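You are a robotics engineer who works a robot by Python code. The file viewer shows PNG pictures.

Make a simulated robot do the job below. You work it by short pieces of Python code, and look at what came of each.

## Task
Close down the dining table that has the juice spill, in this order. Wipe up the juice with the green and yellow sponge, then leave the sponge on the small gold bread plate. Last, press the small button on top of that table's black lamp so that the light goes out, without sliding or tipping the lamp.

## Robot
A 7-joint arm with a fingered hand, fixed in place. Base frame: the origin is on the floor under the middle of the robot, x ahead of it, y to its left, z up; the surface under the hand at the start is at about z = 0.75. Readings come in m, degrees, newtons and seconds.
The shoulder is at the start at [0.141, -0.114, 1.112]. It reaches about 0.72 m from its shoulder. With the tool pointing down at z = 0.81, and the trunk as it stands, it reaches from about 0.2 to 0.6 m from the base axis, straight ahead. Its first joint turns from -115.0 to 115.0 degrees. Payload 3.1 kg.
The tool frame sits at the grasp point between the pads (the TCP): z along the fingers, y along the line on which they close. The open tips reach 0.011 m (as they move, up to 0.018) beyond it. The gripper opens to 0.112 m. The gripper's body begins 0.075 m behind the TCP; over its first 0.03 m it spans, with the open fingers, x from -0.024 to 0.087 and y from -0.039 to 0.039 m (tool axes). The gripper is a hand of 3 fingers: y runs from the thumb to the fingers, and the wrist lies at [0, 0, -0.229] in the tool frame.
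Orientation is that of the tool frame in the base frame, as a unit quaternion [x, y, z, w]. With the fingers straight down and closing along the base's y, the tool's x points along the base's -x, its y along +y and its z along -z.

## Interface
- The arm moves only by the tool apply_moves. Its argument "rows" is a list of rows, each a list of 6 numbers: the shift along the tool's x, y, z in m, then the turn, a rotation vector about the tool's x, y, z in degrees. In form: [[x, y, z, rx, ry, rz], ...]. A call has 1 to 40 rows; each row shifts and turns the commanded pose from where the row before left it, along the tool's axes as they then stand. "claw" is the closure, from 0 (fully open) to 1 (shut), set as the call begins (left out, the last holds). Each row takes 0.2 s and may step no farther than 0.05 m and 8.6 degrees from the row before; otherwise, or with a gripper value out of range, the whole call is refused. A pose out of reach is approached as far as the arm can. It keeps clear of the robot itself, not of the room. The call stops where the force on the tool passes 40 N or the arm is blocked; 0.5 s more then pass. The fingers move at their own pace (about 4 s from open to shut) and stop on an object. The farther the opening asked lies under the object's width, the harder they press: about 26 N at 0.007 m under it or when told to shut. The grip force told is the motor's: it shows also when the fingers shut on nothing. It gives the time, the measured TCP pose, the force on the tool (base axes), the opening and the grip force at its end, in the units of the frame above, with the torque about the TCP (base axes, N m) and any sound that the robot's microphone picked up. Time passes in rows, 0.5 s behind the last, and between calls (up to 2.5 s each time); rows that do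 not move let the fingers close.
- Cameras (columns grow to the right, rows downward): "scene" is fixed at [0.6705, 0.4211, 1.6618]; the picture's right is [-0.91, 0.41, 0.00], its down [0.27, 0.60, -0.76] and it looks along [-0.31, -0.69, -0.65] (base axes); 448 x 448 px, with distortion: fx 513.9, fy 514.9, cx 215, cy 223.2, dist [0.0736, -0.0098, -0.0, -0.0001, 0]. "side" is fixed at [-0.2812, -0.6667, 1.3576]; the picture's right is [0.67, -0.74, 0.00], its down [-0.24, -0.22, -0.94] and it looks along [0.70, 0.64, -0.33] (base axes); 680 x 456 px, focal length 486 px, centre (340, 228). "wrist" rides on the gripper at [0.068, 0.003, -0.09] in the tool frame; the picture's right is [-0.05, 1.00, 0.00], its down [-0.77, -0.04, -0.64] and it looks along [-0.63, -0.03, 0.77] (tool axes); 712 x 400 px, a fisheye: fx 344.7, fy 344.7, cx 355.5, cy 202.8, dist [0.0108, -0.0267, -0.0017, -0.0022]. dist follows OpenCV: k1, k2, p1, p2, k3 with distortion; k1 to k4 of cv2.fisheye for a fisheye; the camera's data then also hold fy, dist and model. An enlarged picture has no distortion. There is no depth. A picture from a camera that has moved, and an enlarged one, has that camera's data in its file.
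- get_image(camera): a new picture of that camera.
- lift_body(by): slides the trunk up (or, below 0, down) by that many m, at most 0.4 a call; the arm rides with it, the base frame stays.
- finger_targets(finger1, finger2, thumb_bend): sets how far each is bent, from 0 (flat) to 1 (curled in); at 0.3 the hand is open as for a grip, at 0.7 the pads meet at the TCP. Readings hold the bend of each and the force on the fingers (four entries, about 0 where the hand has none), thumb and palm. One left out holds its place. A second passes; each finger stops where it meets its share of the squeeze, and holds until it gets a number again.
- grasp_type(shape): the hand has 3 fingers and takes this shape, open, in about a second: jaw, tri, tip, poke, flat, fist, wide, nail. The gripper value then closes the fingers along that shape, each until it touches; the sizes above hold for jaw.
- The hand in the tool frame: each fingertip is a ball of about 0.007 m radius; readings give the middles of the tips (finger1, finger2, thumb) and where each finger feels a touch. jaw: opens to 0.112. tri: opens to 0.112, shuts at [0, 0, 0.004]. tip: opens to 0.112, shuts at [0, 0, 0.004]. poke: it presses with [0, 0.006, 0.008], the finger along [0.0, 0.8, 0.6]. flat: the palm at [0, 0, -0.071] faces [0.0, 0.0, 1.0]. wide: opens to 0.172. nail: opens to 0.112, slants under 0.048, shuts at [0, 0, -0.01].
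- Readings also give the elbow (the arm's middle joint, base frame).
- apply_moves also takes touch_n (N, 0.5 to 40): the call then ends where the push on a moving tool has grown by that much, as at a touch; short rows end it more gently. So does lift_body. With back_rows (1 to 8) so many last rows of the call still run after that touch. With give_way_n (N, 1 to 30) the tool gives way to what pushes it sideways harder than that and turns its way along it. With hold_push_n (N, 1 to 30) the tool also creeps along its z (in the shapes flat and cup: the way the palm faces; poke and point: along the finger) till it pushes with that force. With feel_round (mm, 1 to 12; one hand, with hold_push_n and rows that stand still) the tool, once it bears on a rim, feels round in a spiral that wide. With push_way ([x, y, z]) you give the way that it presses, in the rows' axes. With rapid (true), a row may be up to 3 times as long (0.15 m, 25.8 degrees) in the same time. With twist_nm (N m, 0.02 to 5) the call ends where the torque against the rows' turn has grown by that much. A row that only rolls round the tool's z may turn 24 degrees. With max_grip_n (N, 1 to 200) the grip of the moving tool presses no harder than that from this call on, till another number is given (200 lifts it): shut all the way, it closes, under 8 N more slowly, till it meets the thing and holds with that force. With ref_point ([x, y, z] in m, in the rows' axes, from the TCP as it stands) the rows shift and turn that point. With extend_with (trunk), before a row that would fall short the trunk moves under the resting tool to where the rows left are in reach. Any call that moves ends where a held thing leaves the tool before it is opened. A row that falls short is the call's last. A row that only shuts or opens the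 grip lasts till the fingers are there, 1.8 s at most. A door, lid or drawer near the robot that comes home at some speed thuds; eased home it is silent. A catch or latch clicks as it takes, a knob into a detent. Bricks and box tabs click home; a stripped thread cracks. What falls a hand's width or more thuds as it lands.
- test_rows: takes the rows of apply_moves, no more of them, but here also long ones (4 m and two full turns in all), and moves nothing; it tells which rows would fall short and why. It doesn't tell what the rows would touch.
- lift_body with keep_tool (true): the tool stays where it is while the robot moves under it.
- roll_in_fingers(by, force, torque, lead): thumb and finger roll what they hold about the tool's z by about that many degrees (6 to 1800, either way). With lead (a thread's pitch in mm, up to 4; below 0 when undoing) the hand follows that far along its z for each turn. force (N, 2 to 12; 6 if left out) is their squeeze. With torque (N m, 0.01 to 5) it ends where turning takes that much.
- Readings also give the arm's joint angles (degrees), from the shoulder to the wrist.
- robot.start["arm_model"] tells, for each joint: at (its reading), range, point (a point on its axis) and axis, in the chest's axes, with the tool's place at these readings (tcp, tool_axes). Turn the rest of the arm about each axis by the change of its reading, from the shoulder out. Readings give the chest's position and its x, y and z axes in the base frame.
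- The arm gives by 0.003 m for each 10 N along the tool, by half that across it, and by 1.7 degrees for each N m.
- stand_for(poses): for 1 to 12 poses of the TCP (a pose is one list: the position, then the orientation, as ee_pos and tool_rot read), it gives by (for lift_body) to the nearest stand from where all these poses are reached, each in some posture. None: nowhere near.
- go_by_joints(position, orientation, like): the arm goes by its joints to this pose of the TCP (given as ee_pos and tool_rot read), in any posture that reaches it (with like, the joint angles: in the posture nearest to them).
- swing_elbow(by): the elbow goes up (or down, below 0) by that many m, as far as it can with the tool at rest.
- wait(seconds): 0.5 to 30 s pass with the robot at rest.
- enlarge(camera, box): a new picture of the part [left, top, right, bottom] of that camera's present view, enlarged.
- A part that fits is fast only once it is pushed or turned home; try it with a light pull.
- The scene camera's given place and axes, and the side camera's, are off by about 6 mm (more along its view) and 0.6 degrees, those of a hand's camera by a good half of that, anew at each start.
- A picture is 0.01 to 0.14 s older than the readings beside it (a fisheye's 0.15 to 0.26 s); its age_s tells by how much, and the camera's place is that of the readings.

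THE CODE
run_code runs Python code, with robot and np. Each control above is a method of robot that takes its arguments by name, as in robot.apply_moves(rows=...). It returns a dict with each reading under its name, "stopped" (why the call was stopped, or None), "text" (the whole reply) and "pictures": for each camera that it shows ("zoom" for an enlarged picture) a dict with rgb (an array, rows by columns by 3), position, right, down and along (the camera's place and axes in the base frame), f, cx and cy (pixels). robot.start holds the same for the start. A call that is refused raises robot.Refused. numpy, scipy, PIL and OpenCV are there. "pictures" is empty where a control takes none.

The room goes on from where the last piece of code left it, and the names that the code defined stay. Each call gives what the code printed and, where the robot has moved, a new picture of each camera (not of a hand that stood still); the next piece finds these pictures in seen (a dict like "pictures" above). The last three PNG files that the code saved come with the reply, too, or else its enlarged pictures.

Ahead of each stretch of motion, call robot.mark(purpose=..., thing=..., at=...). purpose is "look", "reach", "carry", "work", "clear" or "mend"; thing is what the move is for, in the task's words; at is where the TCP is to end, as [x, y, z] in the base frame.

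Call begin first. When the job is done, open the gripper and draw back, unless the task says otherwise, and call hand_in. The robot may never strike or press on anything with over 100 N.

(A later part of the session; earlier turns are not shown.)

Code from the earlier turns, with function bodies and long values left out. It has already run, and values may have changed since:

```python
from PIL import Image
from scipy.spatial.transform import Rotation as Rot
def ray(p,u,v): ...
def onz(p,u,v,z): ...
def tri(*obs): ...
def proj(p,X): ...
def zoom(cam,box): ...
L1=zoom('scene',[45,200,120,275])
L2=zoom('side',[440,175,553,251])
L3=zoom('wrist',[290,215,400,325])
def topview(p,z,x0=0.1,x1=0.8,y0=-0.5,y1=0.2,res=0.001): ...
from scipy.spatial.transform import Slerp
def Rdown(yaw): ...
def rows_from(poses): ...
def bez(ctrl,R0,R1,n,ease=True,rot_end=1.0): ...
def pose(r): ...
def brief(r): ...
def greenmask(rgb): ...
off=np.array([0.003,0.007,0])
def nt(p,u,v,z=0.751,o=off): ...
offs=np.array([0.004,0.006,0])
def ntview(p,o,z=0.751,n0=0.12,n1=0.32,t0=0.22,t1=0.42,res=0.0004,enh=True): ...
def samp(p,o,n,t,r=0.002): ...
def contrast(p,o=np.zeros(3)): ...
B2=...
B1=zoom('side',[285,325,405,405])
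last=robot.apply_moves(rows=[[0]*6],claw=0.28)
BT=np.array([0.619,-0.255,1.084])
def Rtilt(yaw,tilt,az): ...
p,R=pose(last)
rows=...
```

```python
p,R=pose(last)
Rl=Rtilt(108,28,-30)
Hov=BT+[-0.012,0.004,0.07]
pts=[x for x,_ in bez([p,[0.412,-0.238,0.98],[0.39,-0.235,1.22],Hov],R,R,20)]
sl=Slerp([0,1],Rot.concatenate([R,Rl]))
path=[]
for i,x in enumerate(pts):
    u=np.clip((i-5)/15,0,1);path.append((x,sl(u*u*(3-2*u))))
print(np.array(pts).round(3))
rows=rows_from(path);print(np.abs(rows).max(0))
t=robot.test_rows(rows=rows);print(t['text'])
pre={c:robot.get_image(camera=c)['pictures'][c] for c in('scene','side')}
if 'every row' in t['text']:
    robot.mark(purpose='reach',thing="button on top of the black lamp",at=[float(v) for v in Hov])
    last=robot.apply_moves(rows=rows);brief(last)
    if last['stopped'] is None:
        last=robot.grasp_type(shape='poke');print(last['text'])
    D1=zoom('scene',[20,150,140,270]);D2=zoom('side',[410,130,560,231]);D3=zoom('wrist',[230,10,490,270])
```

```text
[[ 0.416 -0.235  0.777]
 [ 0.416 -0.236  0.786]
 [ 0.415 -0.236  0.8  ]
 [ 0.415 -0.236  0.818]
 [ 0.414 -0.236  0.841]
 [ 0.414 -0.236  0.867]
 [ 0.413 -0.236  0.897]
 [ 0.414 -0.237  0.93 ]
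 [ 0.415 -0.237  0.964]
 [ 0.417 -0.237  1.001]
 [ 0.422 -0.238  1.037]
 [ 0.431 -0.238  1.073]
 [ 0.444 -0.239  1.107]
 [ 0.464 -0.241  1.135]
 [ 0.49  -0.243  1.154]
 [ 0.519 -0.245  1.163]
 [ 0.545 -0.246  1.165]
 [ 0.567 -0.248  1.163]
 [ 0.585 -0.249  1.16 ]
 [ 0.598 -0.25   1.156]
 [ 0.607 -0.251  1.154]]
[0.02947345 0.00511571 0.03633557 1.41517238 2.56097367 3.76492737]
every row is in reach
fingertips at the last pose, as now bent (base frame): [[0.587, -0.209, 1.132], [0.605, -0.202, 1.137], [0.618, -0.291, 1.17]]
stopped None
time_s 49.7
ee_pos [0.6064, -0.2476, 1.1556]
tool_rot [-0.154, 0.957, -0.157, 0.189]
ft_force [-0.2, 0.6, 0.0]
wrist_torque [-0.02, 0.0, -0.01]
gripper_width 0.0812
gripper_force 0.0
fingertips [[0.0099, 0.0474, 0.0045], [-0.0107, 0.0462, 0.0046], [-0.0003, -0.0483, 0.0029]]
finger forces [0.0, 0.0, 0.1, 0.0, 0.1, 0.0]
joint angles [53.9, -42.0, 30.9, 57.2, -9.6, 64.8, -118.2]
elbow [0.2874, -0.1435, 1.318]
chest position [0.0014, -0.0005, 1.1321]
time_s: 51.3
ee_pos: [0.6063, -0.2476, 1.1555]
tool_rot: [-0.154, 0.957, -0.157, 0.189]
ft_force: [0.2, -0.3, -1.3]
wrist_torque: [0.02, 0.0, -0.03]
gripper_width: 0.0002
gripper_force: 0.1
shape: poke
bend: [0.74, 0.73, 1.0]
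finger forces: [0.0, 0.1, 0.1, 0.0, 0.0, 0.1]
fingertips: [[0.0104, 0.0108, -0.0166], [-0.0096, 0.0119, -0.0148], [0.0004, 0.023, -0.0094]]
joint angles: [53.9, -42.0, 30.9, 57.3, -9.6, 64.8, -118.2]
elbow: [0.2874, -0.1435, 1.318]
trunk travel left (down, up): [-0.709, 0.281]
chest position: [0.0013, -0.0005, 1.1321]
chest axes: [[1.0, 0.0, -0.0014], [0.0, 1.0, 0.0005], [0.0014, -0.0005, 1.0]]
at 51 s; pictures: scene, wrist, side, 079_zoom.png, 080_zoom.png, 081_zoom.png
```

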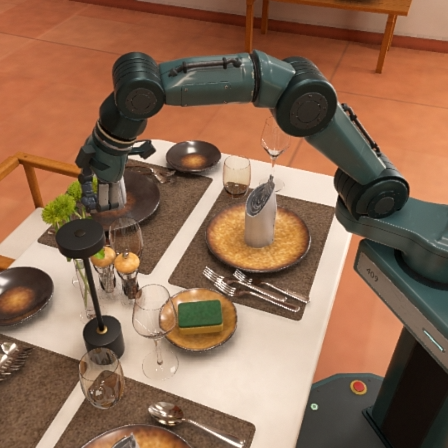

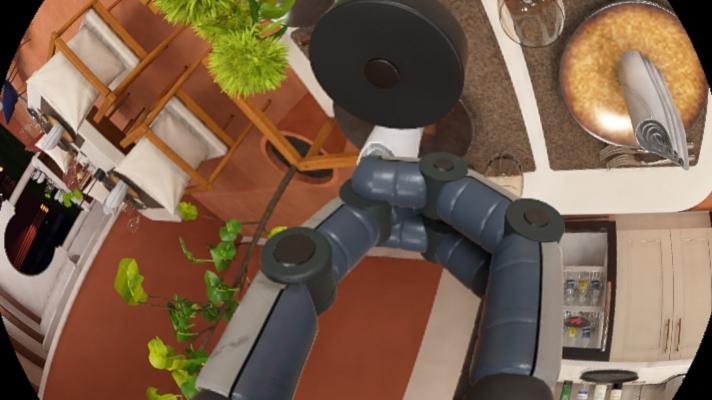

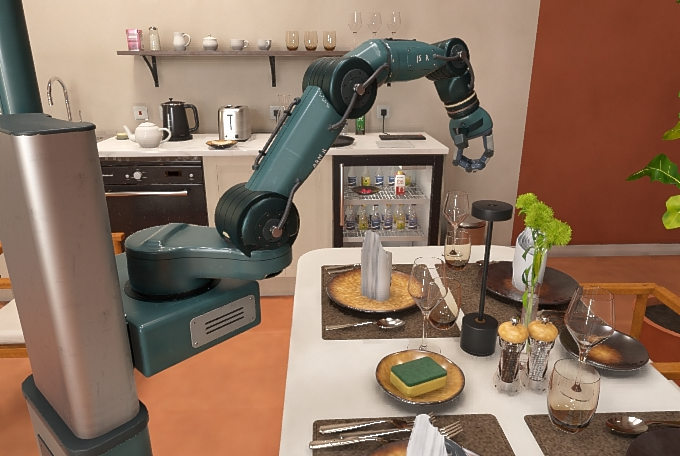

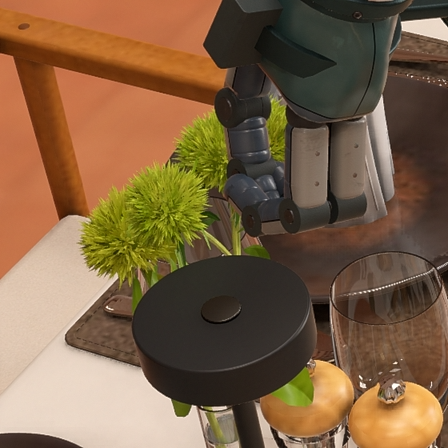

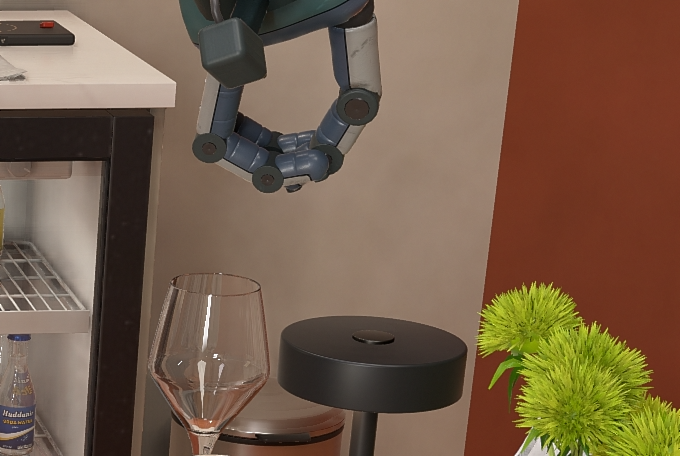

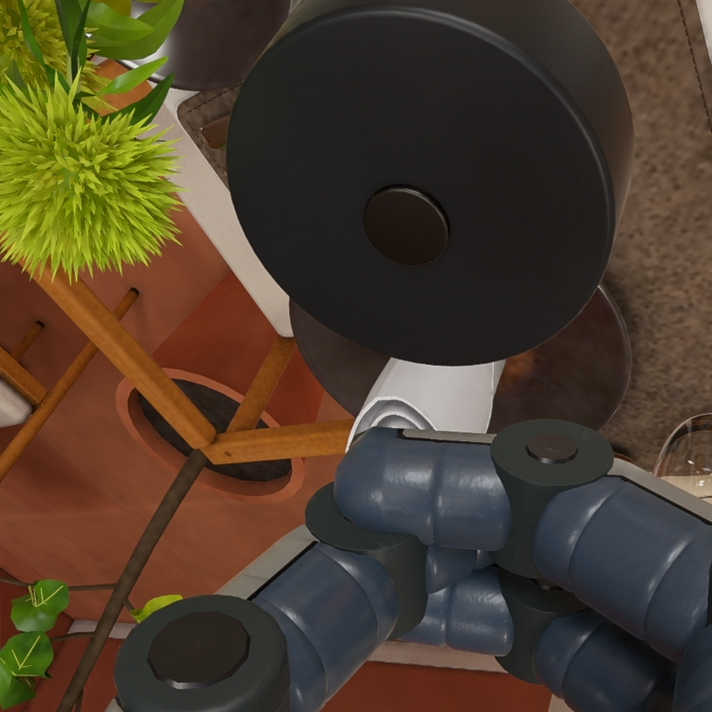

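```python
g=robot.get_image(camera='wrist');print(g['text']);print([k for k in g])
D2=zoom('side',[425,135,538,211]);D3b=zoom('wrist',[230,10,490,270]);D1=zoom('scene',[55,165,135,245])
print(robot.test_rows(rows=[[0]*6])['text'])
```

```text
taken
['stopped', 'text', 'taken', 'pictures']
every row is in reach
fingertips at the last pose, as now bent (base frame): [[0.588, -0.237, 1.162], [0.605, -0.229, 1.167], [0.596, -0.223, 1.157]]
at 51 s; pictures: scene, wrist, side, 084_zoom.png, 085_zoom.png, 086_zoom.png
```

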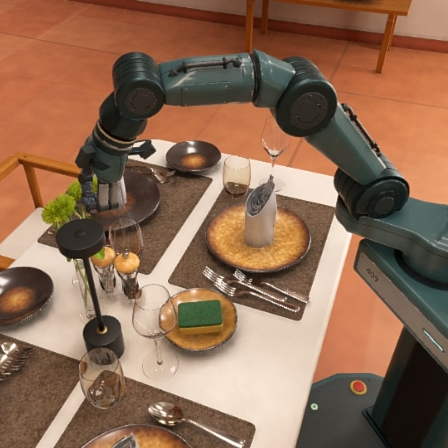

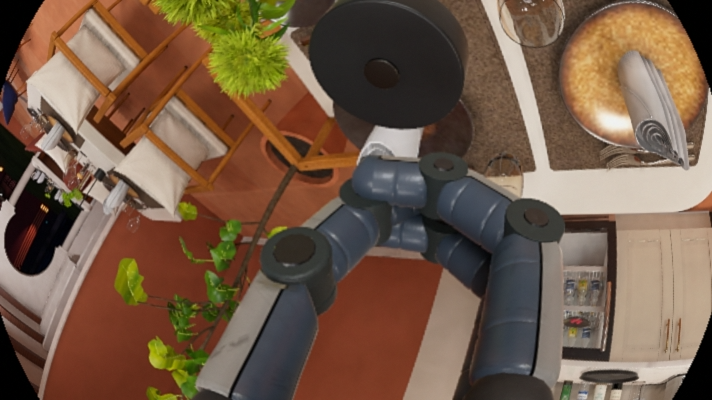

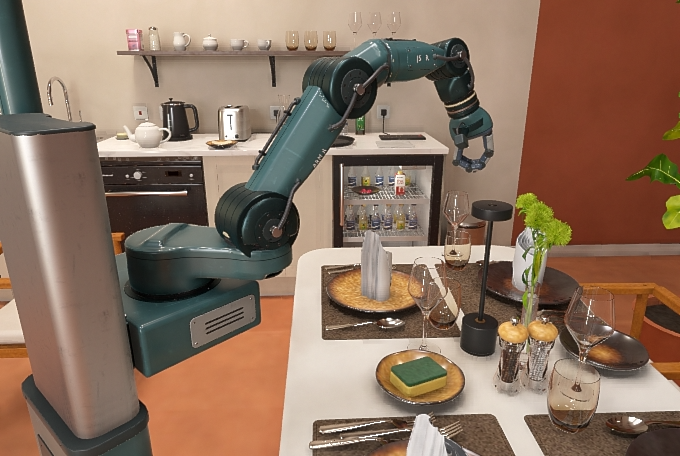

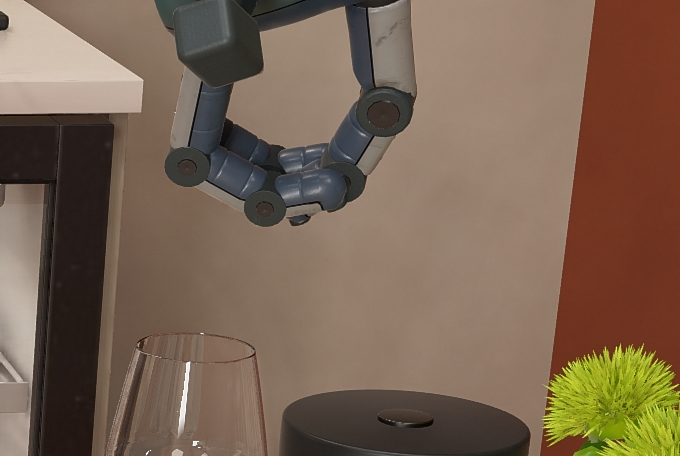

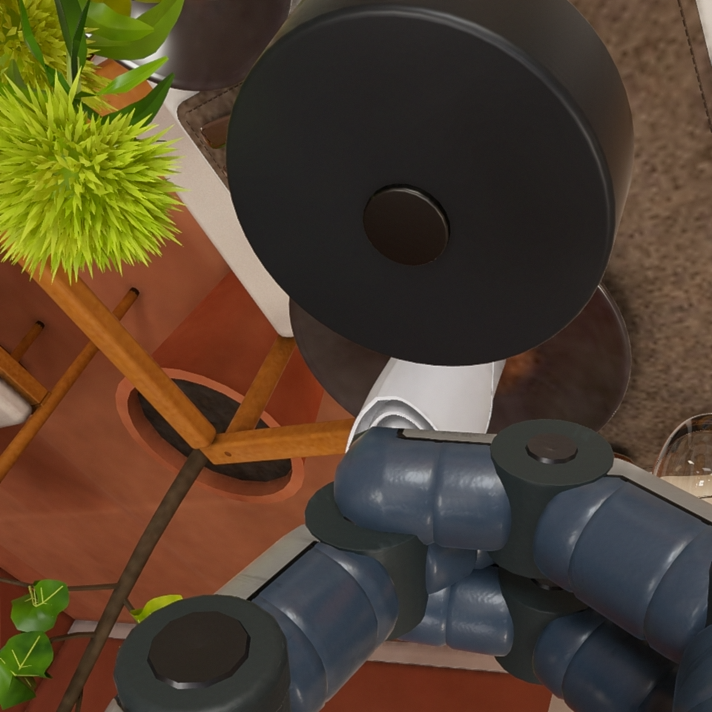

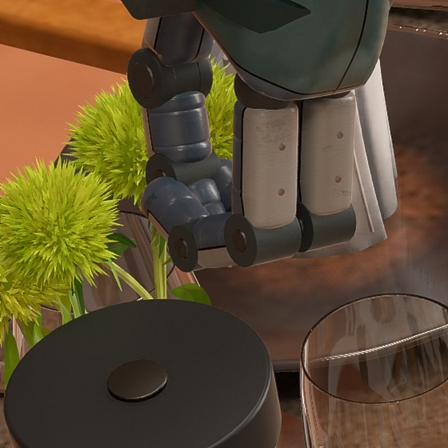

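```python
p,R=pose(last)
tips=p+R.apply(np.array(last['fingertips']+[[0,0.006,0.008]]))
print(proj(D3,tips).round(),proj(D2,tips).round(),proj(D1,tips).round())
print('button wrist-wrist',tri((L3,365,389),(D3,406,226)))
print('all',tri((L3,365,389),(D3,406,226),(L1,206,195),(L2,316,176)))
last=robot.wait(seconds=0.5);print(last['text'])
```

```text
[[418. 520.]
 [423. 629.]
 [507. 543.]
 [372. 474.]] [[323. 183.]
 [329. 158.]
 [298. 196.]
 [366. 226.]] [[206. 187.]
 [145. 207.]
 [190. 243.]
 [138. 238.]]
button wrist-wrist (array([ 0.6139, -0.2551,  1.0886]), [0.001, 0.001])
all (array([ 0.6178, -0.2572,  1.0839]), [0.003, 0.0007, 0.002, 0.0034])
time_s: 51.8
ee_pos: [0.6063, -0.2476, 1.1555]
tool_rot: [-0.154, 0.957, -0.157, 0.189]
ft_force: [-1.0, -0.2, 0.0]
mean force: [-0.05, -0.01, -0.44]
wrist_torque: [0.0, 0.03, 0.01]
gripper_width: 0.0002
gripper_force: 0.2
shape: poke
bend: [0.74, 0.74, 1.0]
finger forces: [0.1, 0.0, 0.0, 0.0, 0.1, 0.0]
fingertips: [[0.0098, 0.0118, -0.0179], [-0.0096, 0.0129, -0.0165], [0.0001, 0.0209, -0.0137]]
joint angles: [53.9, -42.0, 30.9, 57.3, -9.6, 64.8, -118.2]
elbow: [0.2874, -0.1435, 1.318]
trunk travel left (down, up): [-0.709, 0.281]
chest position: [0.0013, -0.0005, 1.1321]
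chest axes: [[1.0, 0.0, -0.0014], [0.0, 1.0, 0.0005], [0.0014, -0.0005, 1.0]]
at 52 s; pictures: scene, wrist, side
```

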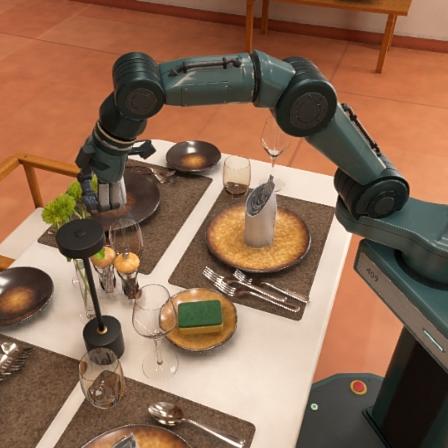

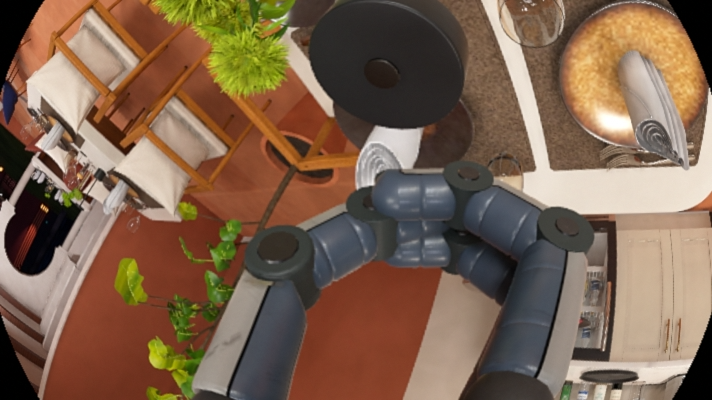

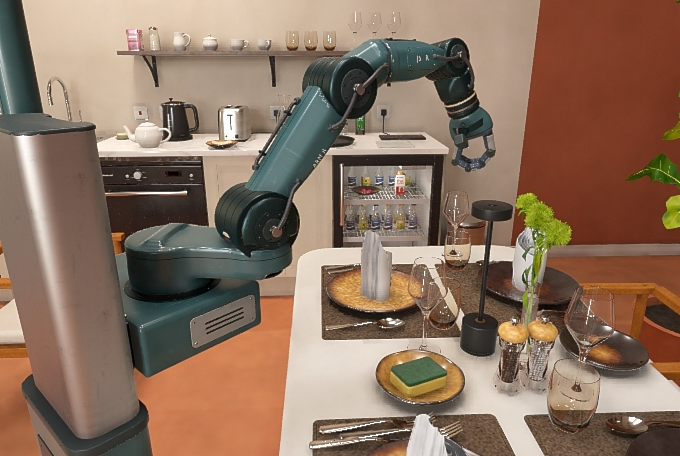

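```python
robot.mark(purpose='reach',thing="button on top of the black lamp",at=[float(v) for v in last['ee_pos']])
last=robot.finger_targets(finger1=0.45);brief(last);print(last['bend'])
p,R=pose(last)
tips=p+R.apply(np.array(last['fingertips']));print(tips)
D2=zoom('side',[420,140,548,226]);D3=zoom('wrist',[290,10,550,270]);D1=zoom('scene',[50,170,140,260])
print(proj(D2,tips).round(),proj(D3,tips).round(),proj(D1,tips).round())
```

```text
stopped None
time_s 53.1
ee_pos [0.6063, -0.2476, 1.1555]
tool_rot [-0.154, 0.957, -0.157, 0.189]
ft_force [0.0, -0.1, -0.4]
wrist_torque [0.01, 0.01, 0.02]
gripper_width 0.0002
gripper_force 0.1
fingertips [[0.0102, 0.0086, -0.0111], [-0.0101, 0.0085, -0.0273], [-0.0001, 0.017, -0.0071]]
finger forces [0.1, 0.1, 0.1, 0.1, 0.0, 0.0]
joint angles [53.9, -42.0, 30.9, 57.3, -9.6, 64.8, -118.2]
elbow [0.2874, -0.1435, 1.318]
chest position [0.0013, -0.0005, 1.1321]
[0.74, 0.8, 1.0]
[[ 0.59073551 -0.24075446  1.15897781]
 [ 0.60200167 -0.22973076  1.1796198 ]
 [ 0.59947397 -0.23048876  1.15567556]]
[[323. 146.]
 [315.  82.]
 [308. 147.]] [[214. 503.]
 [221. 705.]
 [273. 543.]] [[198. 148.]
 [160. 125.]
 [180. 182.]]
at 53 s; pictures: scene, wrist, side, 092_zoom.png, 093_zoom.png, 094_zoom.png
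```

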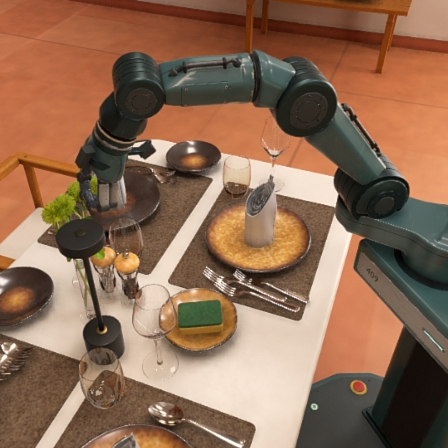

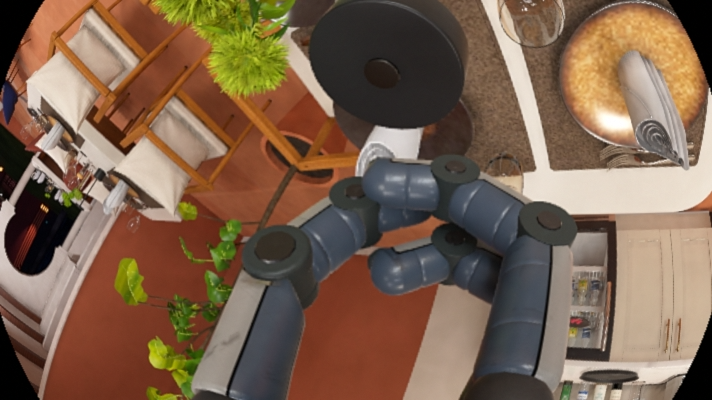

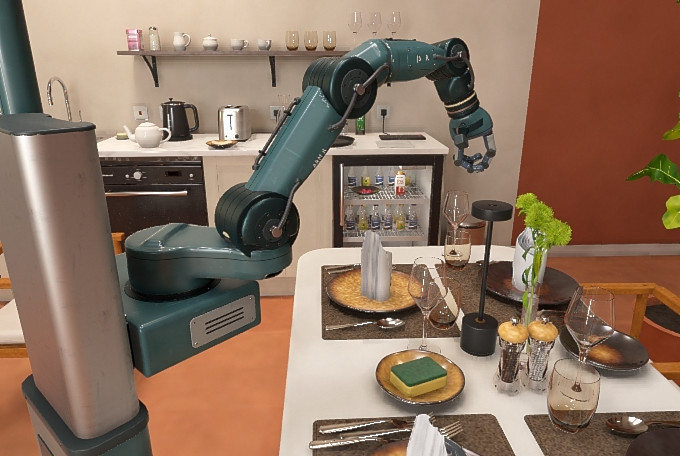

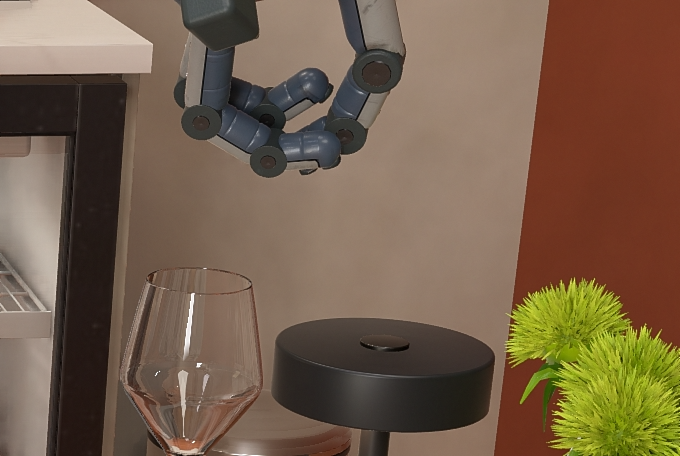

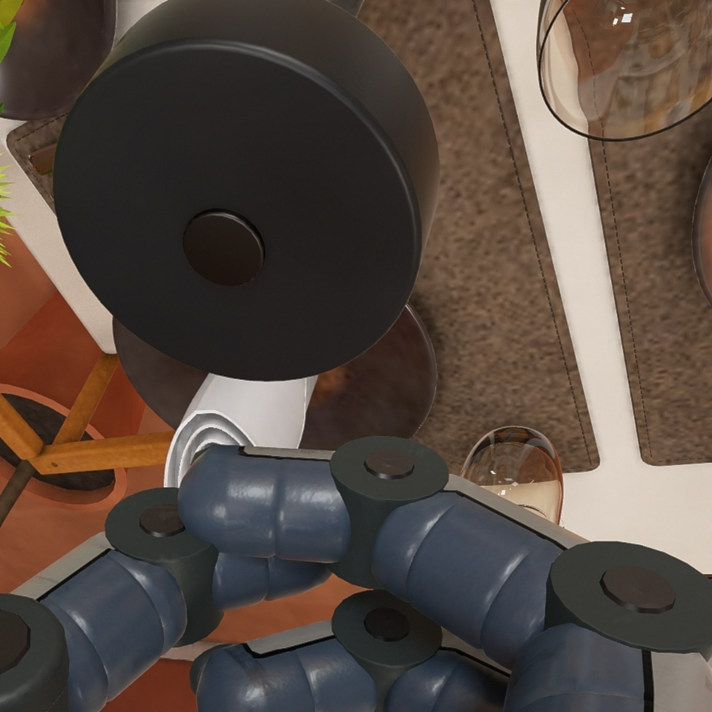

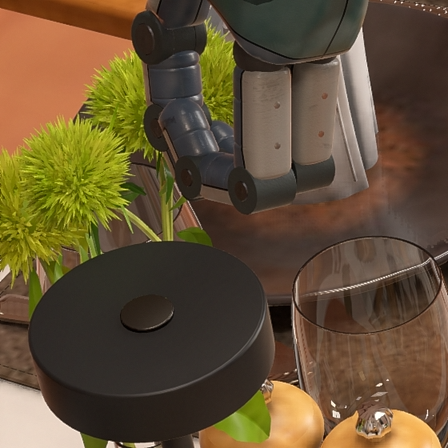

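```python
BT=np.array([0.6175,-0.2565,1.085])
p,R=pose(last)
tip=np.array([0.01,0.042,0.004])
T=BT+[0,0,0.007+0.04]-R.apply(tip);print(T)
rows=rows_from(bez([p,T],R,R,9))
t=robot.test_rows(rows=rows+rows_from([(T,R),(T-[0,0,0.045],R)]));print(t['text'])
if 'every row' in t['text']:
    robot.mark(purpose='reach',thing="button on top of the black lamp",at=[float(v) for v in T])
    last=robot.apply_moves(rows=rows);brief(last);print(last['bend'])
p,R=pose(last)
tips=p+R.apply(np.array(last['fingertips']));print(tips)
D2=zoom('side',[435,145,563,231]);D3=zoom('wrist',[330,10,590,270]);D1=zoom('scene',[35,170,125,260])
print(proj(D2,tips).round(),proj(D3,tips).round(),proj(D1,tips).round())
```

```text
[ 0.63455853 -0.28992662  1.15371791]
every row is in reach
fingertips at the last pose, as now bent (base frame): [[0.619, -0.282, 1.112], [0.63, -0.271, 1.132], [0.627, -0.272, 1.108]]
stopped None
time_s 55.5
ee_pos [0.6346, -0.2885, 1.153]
tool_rot [-0.154, 0.957, -0.156, 0.189]
ft_force [-0.4, -0.4, -0.1]
wrist_torque [0.0, -0.01, -0.01]
gripper_width 0.0002
gripper_force 0.1
fingertips [[0.0098, 0.0049, -0.0066], [-0.0101, 0.0085, -0.0273], [-0.0004, 0.0135, -0.004]]
finger forces [0.0, 0.0, 0.1, 0.0, 0.0, 0.0]
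joint angles [44.5, -24.9, 42.7, 37.2, -5.4, 72.1, -127.5]
elbow [0.3338, -0.1613, 1.2848]
chest position [0.0028, -0.0002, 1.1322]
[0.74, 0.8, 1.0]
[[ 0.62210394 -0.28595184  1.15398258]
 [ 0.63030236 -0.27067859  1.17715528]
 [ 0.63012829 -0.2751945   1.15182632]]
[[397. 137.]
 [374.  65.]
 [378. 135.]] [[ 88. 501.]
 [120. 697.]
 [142. 541.]] [[146. 105.]
 [116.  80.]
 [129. 135.]]
at 55 s; pictures: scene, wrist, side, 098_zoom.png, 099_zoom.png, 100_zoom.png
```

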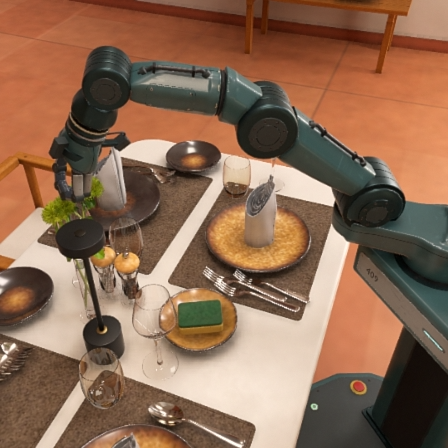

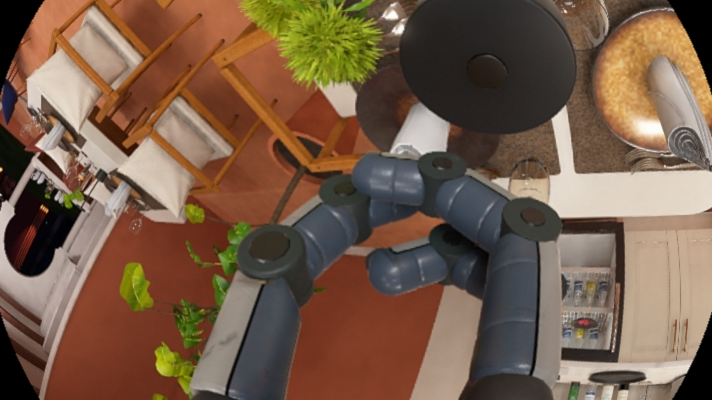

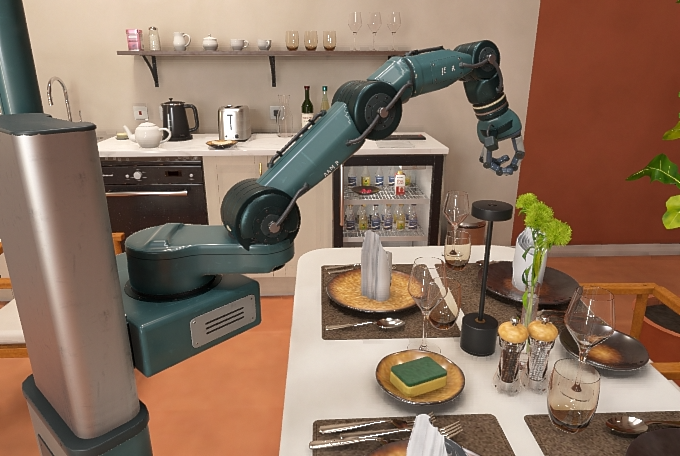

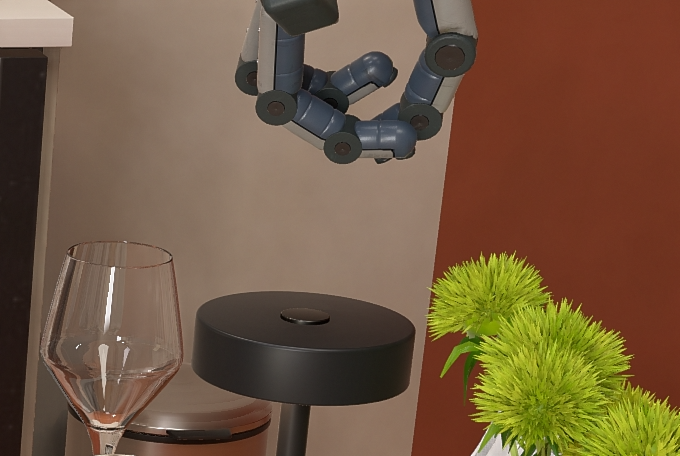

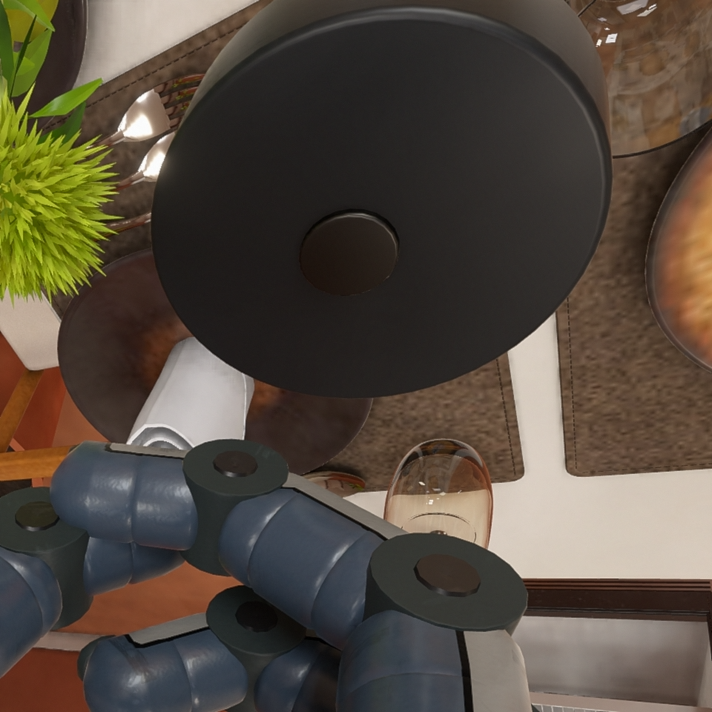

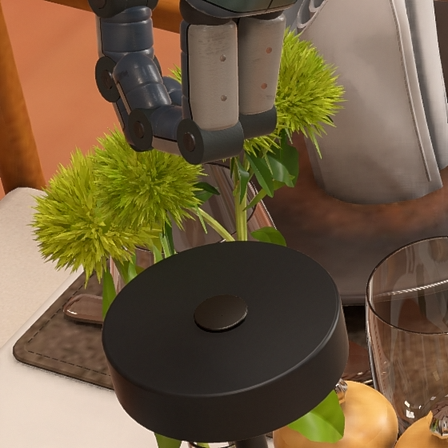

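```python
print('flower',tri((D2,490,302),(D1,150,172),(seen['wrist'],330,42)), tri((D2,490,302),(D1,85,215),(seen['wrist'],330,42)))
Dw2=D3
robot.mark(purpose='mend',thing="free the finger that presses the lamp's button",at=[float(v) for v in last['ee_pos']])
last=robot.finger_targets(finger1=0.45,thumb_bend=0.1);brief(last);print(last['bend'])
p,R=pose(last)
tips=p+R.apply(np.array(last['fingertips']));print(tips)
D2=zoom('side',[435,145,563,231]);D3=zoom('wrist',[330,10,590,270]);D1=zoom('scene',[35,170,125,260])
print(proj(D2,tips).round(),proj(D3,tips).round(),proj(D1,tips).round())
```

```text
flower (array([ 0.6243, -0.3245,  1.0981]), [0.002, 0.0008, 0.0018]) (array([ 0.6417, -0.3233,  1.0888]), [0.0059, 0.0066, 0.0088])
stopped None
time_s 56.5
ee_pos [0.6345, -0.2886, 1.1531]
tool_rot [-0.154, 0.957, -0.157, 0.189]
ft_force [-0.7, 0.7, 0.0]
wrist_torque [0.01, 0.0, -0.01]
gripper_width 0.0002
gripper_force 0.1
fingertips [[0.0101, 0.0031, -0.0051], [-0.0101, 0.0085, -0.0273], [-0.0001, 0.009, -0.0027]]
finger forces [0.0, 0.0, 0.0, 0.0, 0.0, 0.1]
joint angles [44.6, -25.0, 42.7, 37.2, -5.4, 72.1, -127.5]
elbow [0.3338, -0.1613, 1.2848]
chest position [0.0028, -0.0002, 1.1322]
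[0.75, 0.8, 0.94]
[[ 0.62277923 -0.28814081  1.15330667]
 [ 0.63020167 -0.27073076  1.1772198 ]
 [ 0.63136194 -0.279781    1.15227672]]
[[403. 139.]
 [374.  65.]
 [391. 135.]] [[ 75. 494.]
 [120. 696.]
 [113. 535.]] [[143. 104.]
 [116.  80.]
 [122. 127.]]
at 57 s; pictures: scene, wrist, side, 103_zoom.png, 104_zoom.png, 105_zoom.png
```

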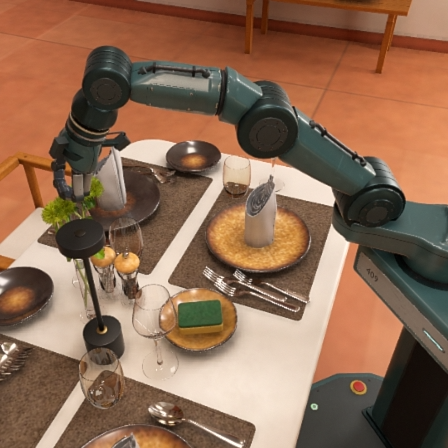

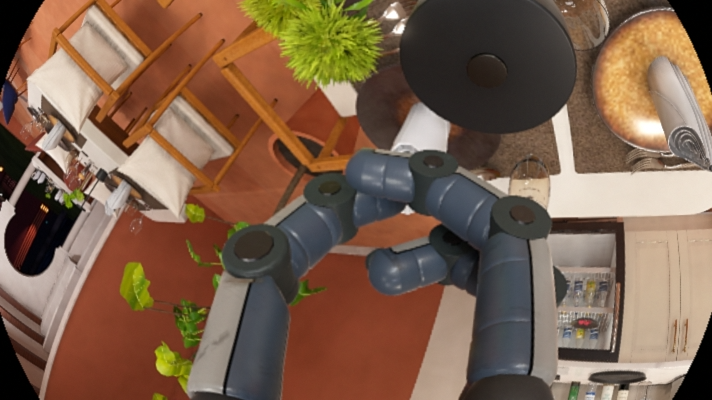

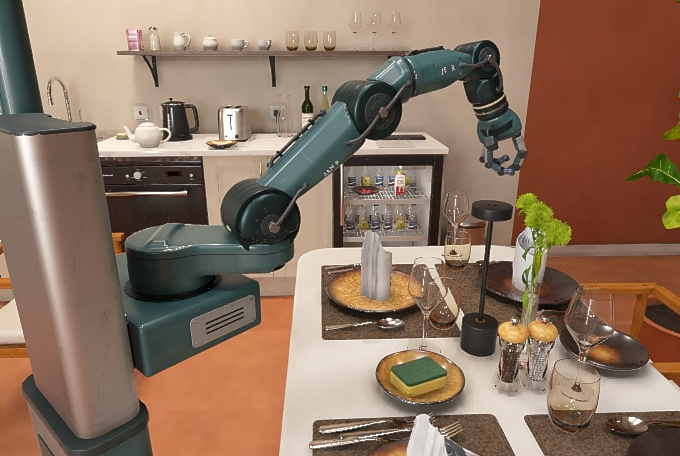

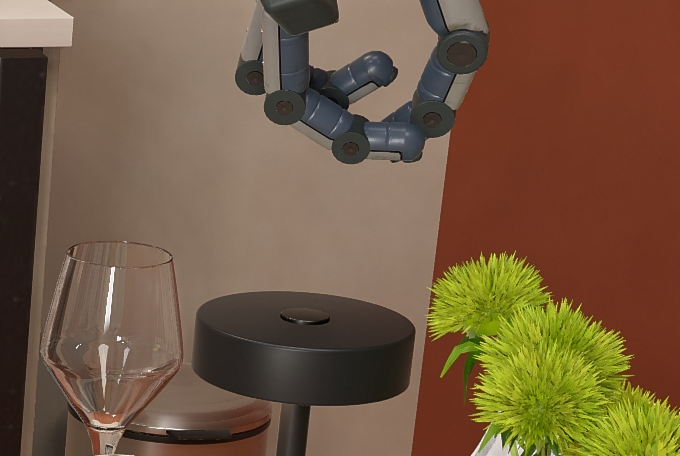

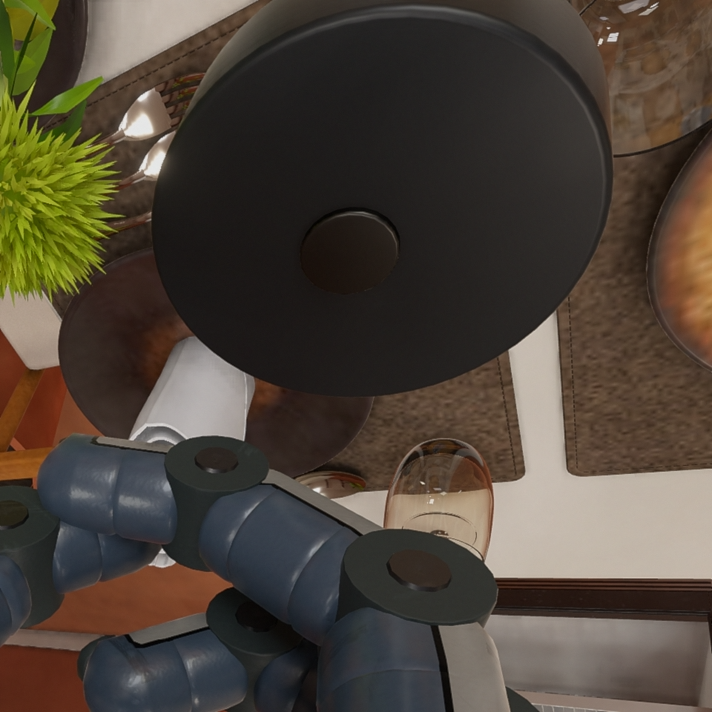

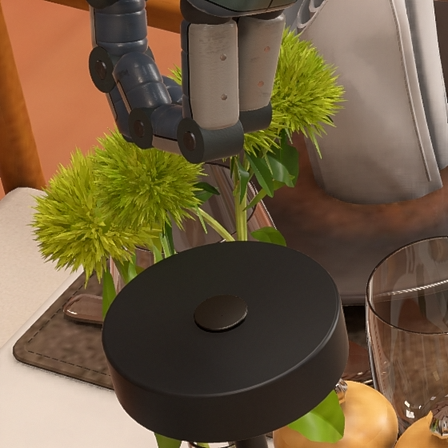

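```python
for i in range(4):
    last=robot.wait(seconds=1.0);print(last['time_s'],last['bend'],last['fingertips'],last['finger forces'],last['gripper_force'])
    if last['fingertips'][0][1]>0.035 and last['fingertips'][2][1]<-0.06: break
```

```text
57.5 [0.75, 0.8, 0.95] [[0.0098, 0.0017, -0.0025], [-0.0101, 0.0085, -0.0273], [-0.0002, 0.0078, 0.0004]] [0.0, 0.0, 0.0, 0.0, 0.1, 0.0] 0.1
58.5 [0.75, 0.8, 0.95] [[0.0107, -0.0011, -0.0009], [-0.0101, 0.0085, -0.0273], [-0.0005, 0.005, 0.0011]] [0.1, 0.1, 0.0, 0.0, 0.0, 0.0] 0.0
59.5 [0.76, 0.8, 0.96] [[0.0101, -0.0029, -0.0001], [-0.0101, 0.0085, -0.0273], [-0.0002, 0.0039, 0.0018]] [0.1, 0.0, 0.0, 0.0, 0.0, 0.0] 0.1
60.5 [0.75, 0.8, 0.97] [[0.0101, -0.0029, -0.0001], [-0.0101, 0.0085, -0.0273], [0.0011, 0.0042, 0.0028]] [0.0, 0.0, 0.0, 0.0, 0.0, 0.0] 0.1
at 61 s; pictures: scene, wrist, side
```

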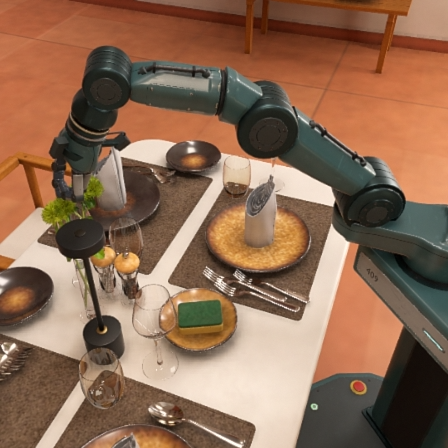

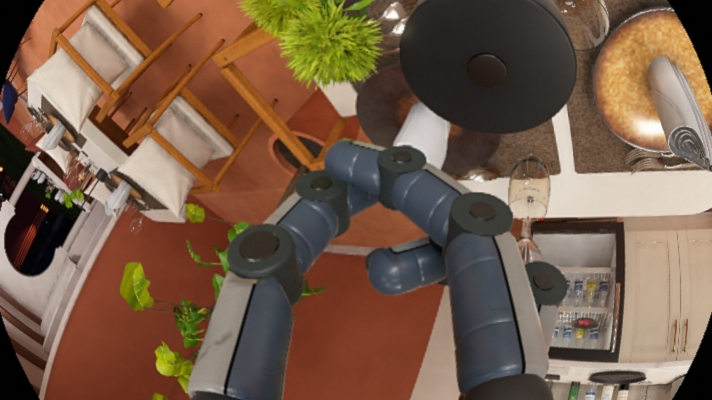

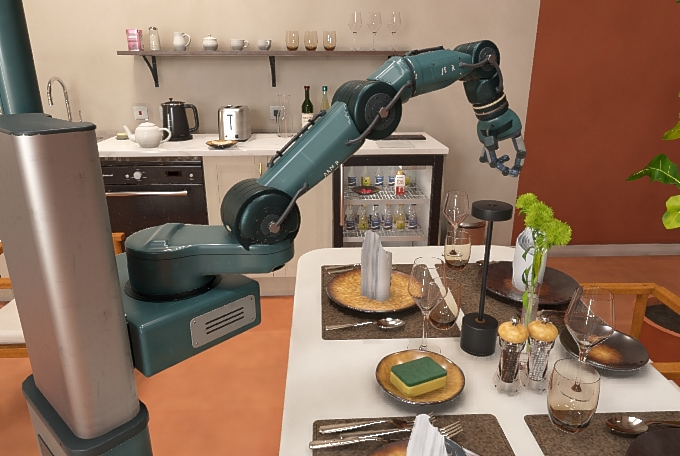

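```python
robot.mark(purpose='mend',thing="free the finger that presses the lamp's button",at=[float(v) for v in last['ee_pos']])
last=robot.grasp_type(shape='jaw');brief(last);print(last['bend'])
p,R=pose(last)
tips=p+R.apply(np.array(last['fingertips']));print(tips)
D2=zoom('side',[435,145,563,231]);D3=zoom('wrist',[370,10,630,270]);D1=zoom('scene',[35,170,125,260])
print(proj(D2,tips).round(),proj(D3,tips).round(),proj(D1,tips).round())
```

```text
stopped None
time_s 61.4
ee_pos [0.6345, -0.2886, 1.1531]
tool_rot [-0.154, 0.957, -0.157, 0.189]
ft_force [-0.8, -0.1, 0.3]
wrist_torque [0.01, 0.02, 0.02]
gripper_width 0.1109
gripper_force 0.0
fingertips [[0.0101, 0.0596, 0.0051], [-0.0102, 0.0597, 0.0041], [0.0001, -0.0624, 0.0045]]
finger forces [0.0, 0.0, 0.0, 0.0, 0.0, 0.0]
joint angles [44.6, -25.0, 42.7, 37.2, -5.4, 72.1, -127.5]
elbow [0.3338, -0.1613, 1.2848]
chest position [0.0028, -0.0002, 1.1322]
[0.32, 0.32, 0.31]
[[ 0.61366101 -0.23957788  1.12406986]
 [ 0.63111404 -0.23205652  1.13127547]
 [ 0.65094801 -0.34608943  1.17149698]]
[[260. 200.]
 [265. 171.]
 [600. 100.]] [[ 292.  452.]
 [ 266.  540.]
 [-333.  522.]] [[220. 253.]
 [166. 265.]
 [ 12. -15.]]
at 61 s; pictures: scene, wrist, side, 113_zoom.png, 114_zoom.png, 115_zoom.png
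```

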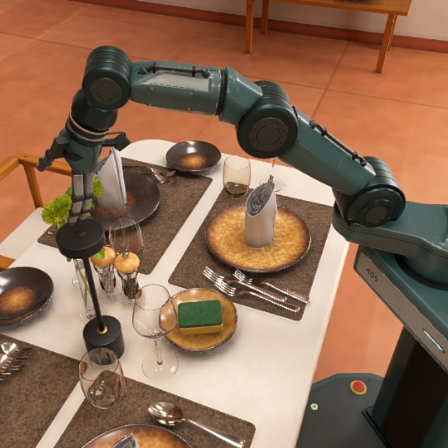

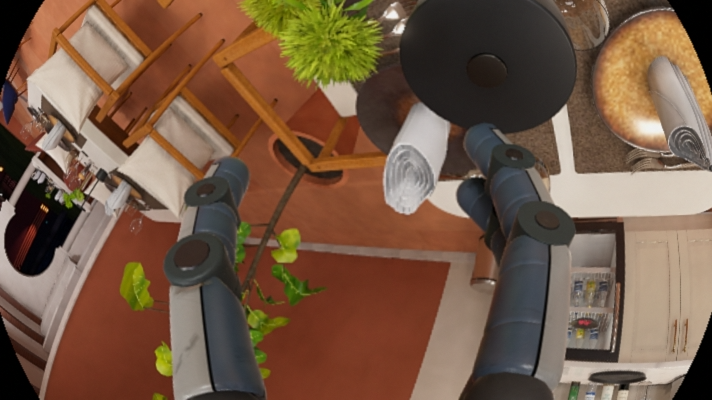

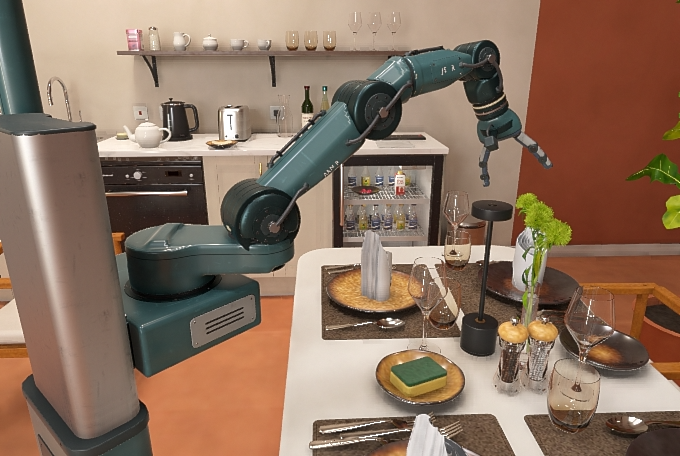

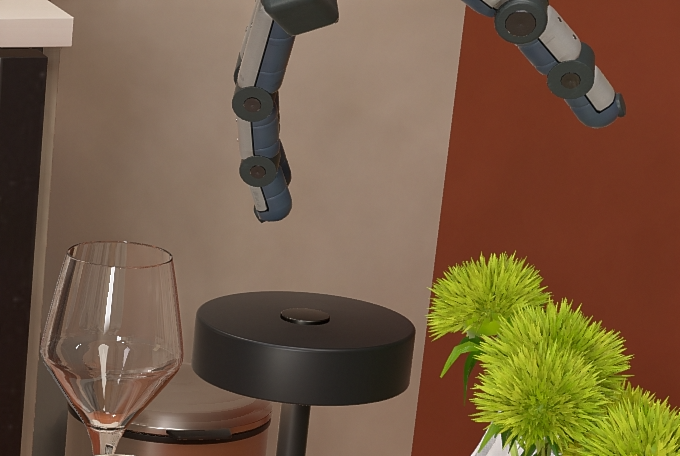

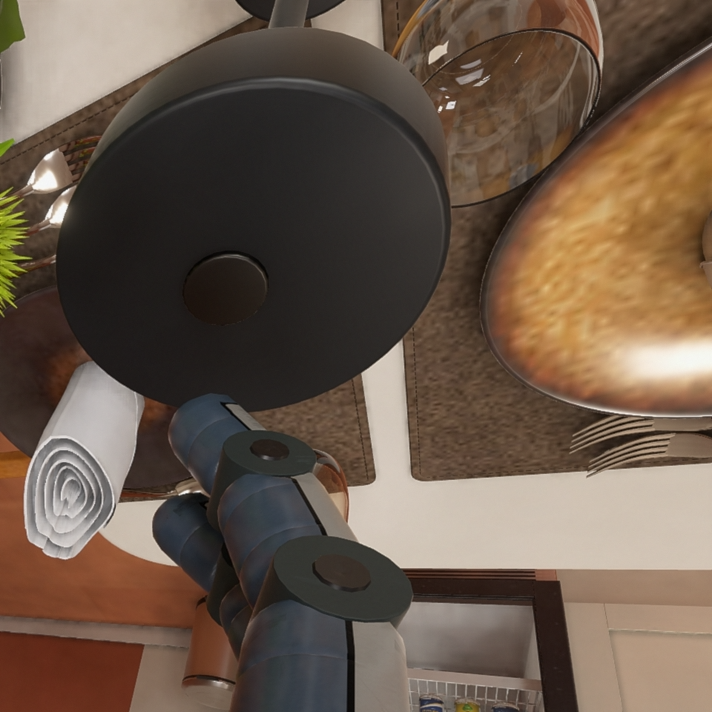

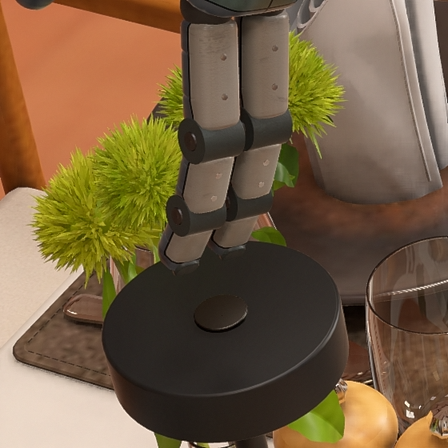

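```python
print(tri((L3,365,389),(Dw2,349,254),(L1,206,195),(L2,316,176)),onz(Dw2,349,254,1.0845))
BT=np.array([0.6178,-0.2572,1.0845])
tip=np.array([0.01,0.0618,0.0048])
p,R=pose(last)
T=BT+[0,0,0.007+0.011]-R.apply(tip);print(T)
rows=rows_from(bez([p,T+[0,0,0.012],T],R,R,5))
t=robot.test_rows(rows=rows+rows_from([(T,R),(T-[0,0,0.02],R)]));print(t['text'])
if 'every row' in t['text']:
    robot.mark(purpose='reach',thing="button on top of the black lamp",at=[float(v) for v in T])
    last=robot.apply_moves(rows=rows);brief(last);print(last['bend'])
p,R=pose(last)
tips=p+R.apply(np.array(last['fingertips']));print(tips)
D2=zoom('side',[445,160,558,236]);D3=zoom('wrist',[390,10,650,270]);D1=zoom('scene',[42,190,117,265])
X=np.vstack([tips,BT])
print(proj(D2,X).round(),proj(D3,X).round(),proj(D1,X).round())
```

```text
(array([ 0.6172, -0.2577,  1.0837]), [0.0037, 0.0009, 0.0015, 0.003]) [ 0.61569834 -0.25819812  1.0845    ]
[ 0.63919185 -0.3083174   1.13202423]
every row is in reach
fingertips at the last pose, as now bent (base frame): [[0.618, -0.259, 1.083], [0.635, -0.252, 1.089], [0.655, -0.365, 1.13]]
stopped None
time_s 63.2
ee_pos [0.6396, -0.3087, 1.1312]
tool_rot [-0.154, 0.957, -0.157, 0.189]
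ft_force [0.8, -0.5, 0.4]
wrist_torque [-0.01, -0.03, 0.01]
gripper_width 0.1112
gripper_force 0.0
fingertips [[0.01, 0.0615, 0.0031], [-0.0098, 0.0628, 0.0055], [0.0001, -0.0637, 0.0023]]
finger forces [0.0, 0.0, 0.1, 0.1, 0.1, 0.0]
joint angles [45.0, -23.2, 46.2, 36.4, -4.4, 69.2, -129.5]
elbow [0.3386, -0.1695, 1.2676]
chest position [0.0028, -0.0003, 1.1322]
[0.3, 0.3, 0.3]
[[ 0.61758156 -0.25744167  1.10327812]
 [ 0.63570596 -0.24983727  1.10690708]
 [ 0.65545178 -0.3668306   1.15199769]]
[[284. 204.]
 [288. 180.]
 [683.  92.]
 [278. 258.]] [[ 246.  455.]
 [ 220.  524.]
 [-345.  519.]
 [ 253.  392.]] [[ 207.  207.]
 [ 144.  231.]
 [ -40. -116.]
 [ 218.  258.]]
at 63 s; pictures: scene, wrist, side, 119_zoom.png, 120_zoom.png, 121_zoom.png
```

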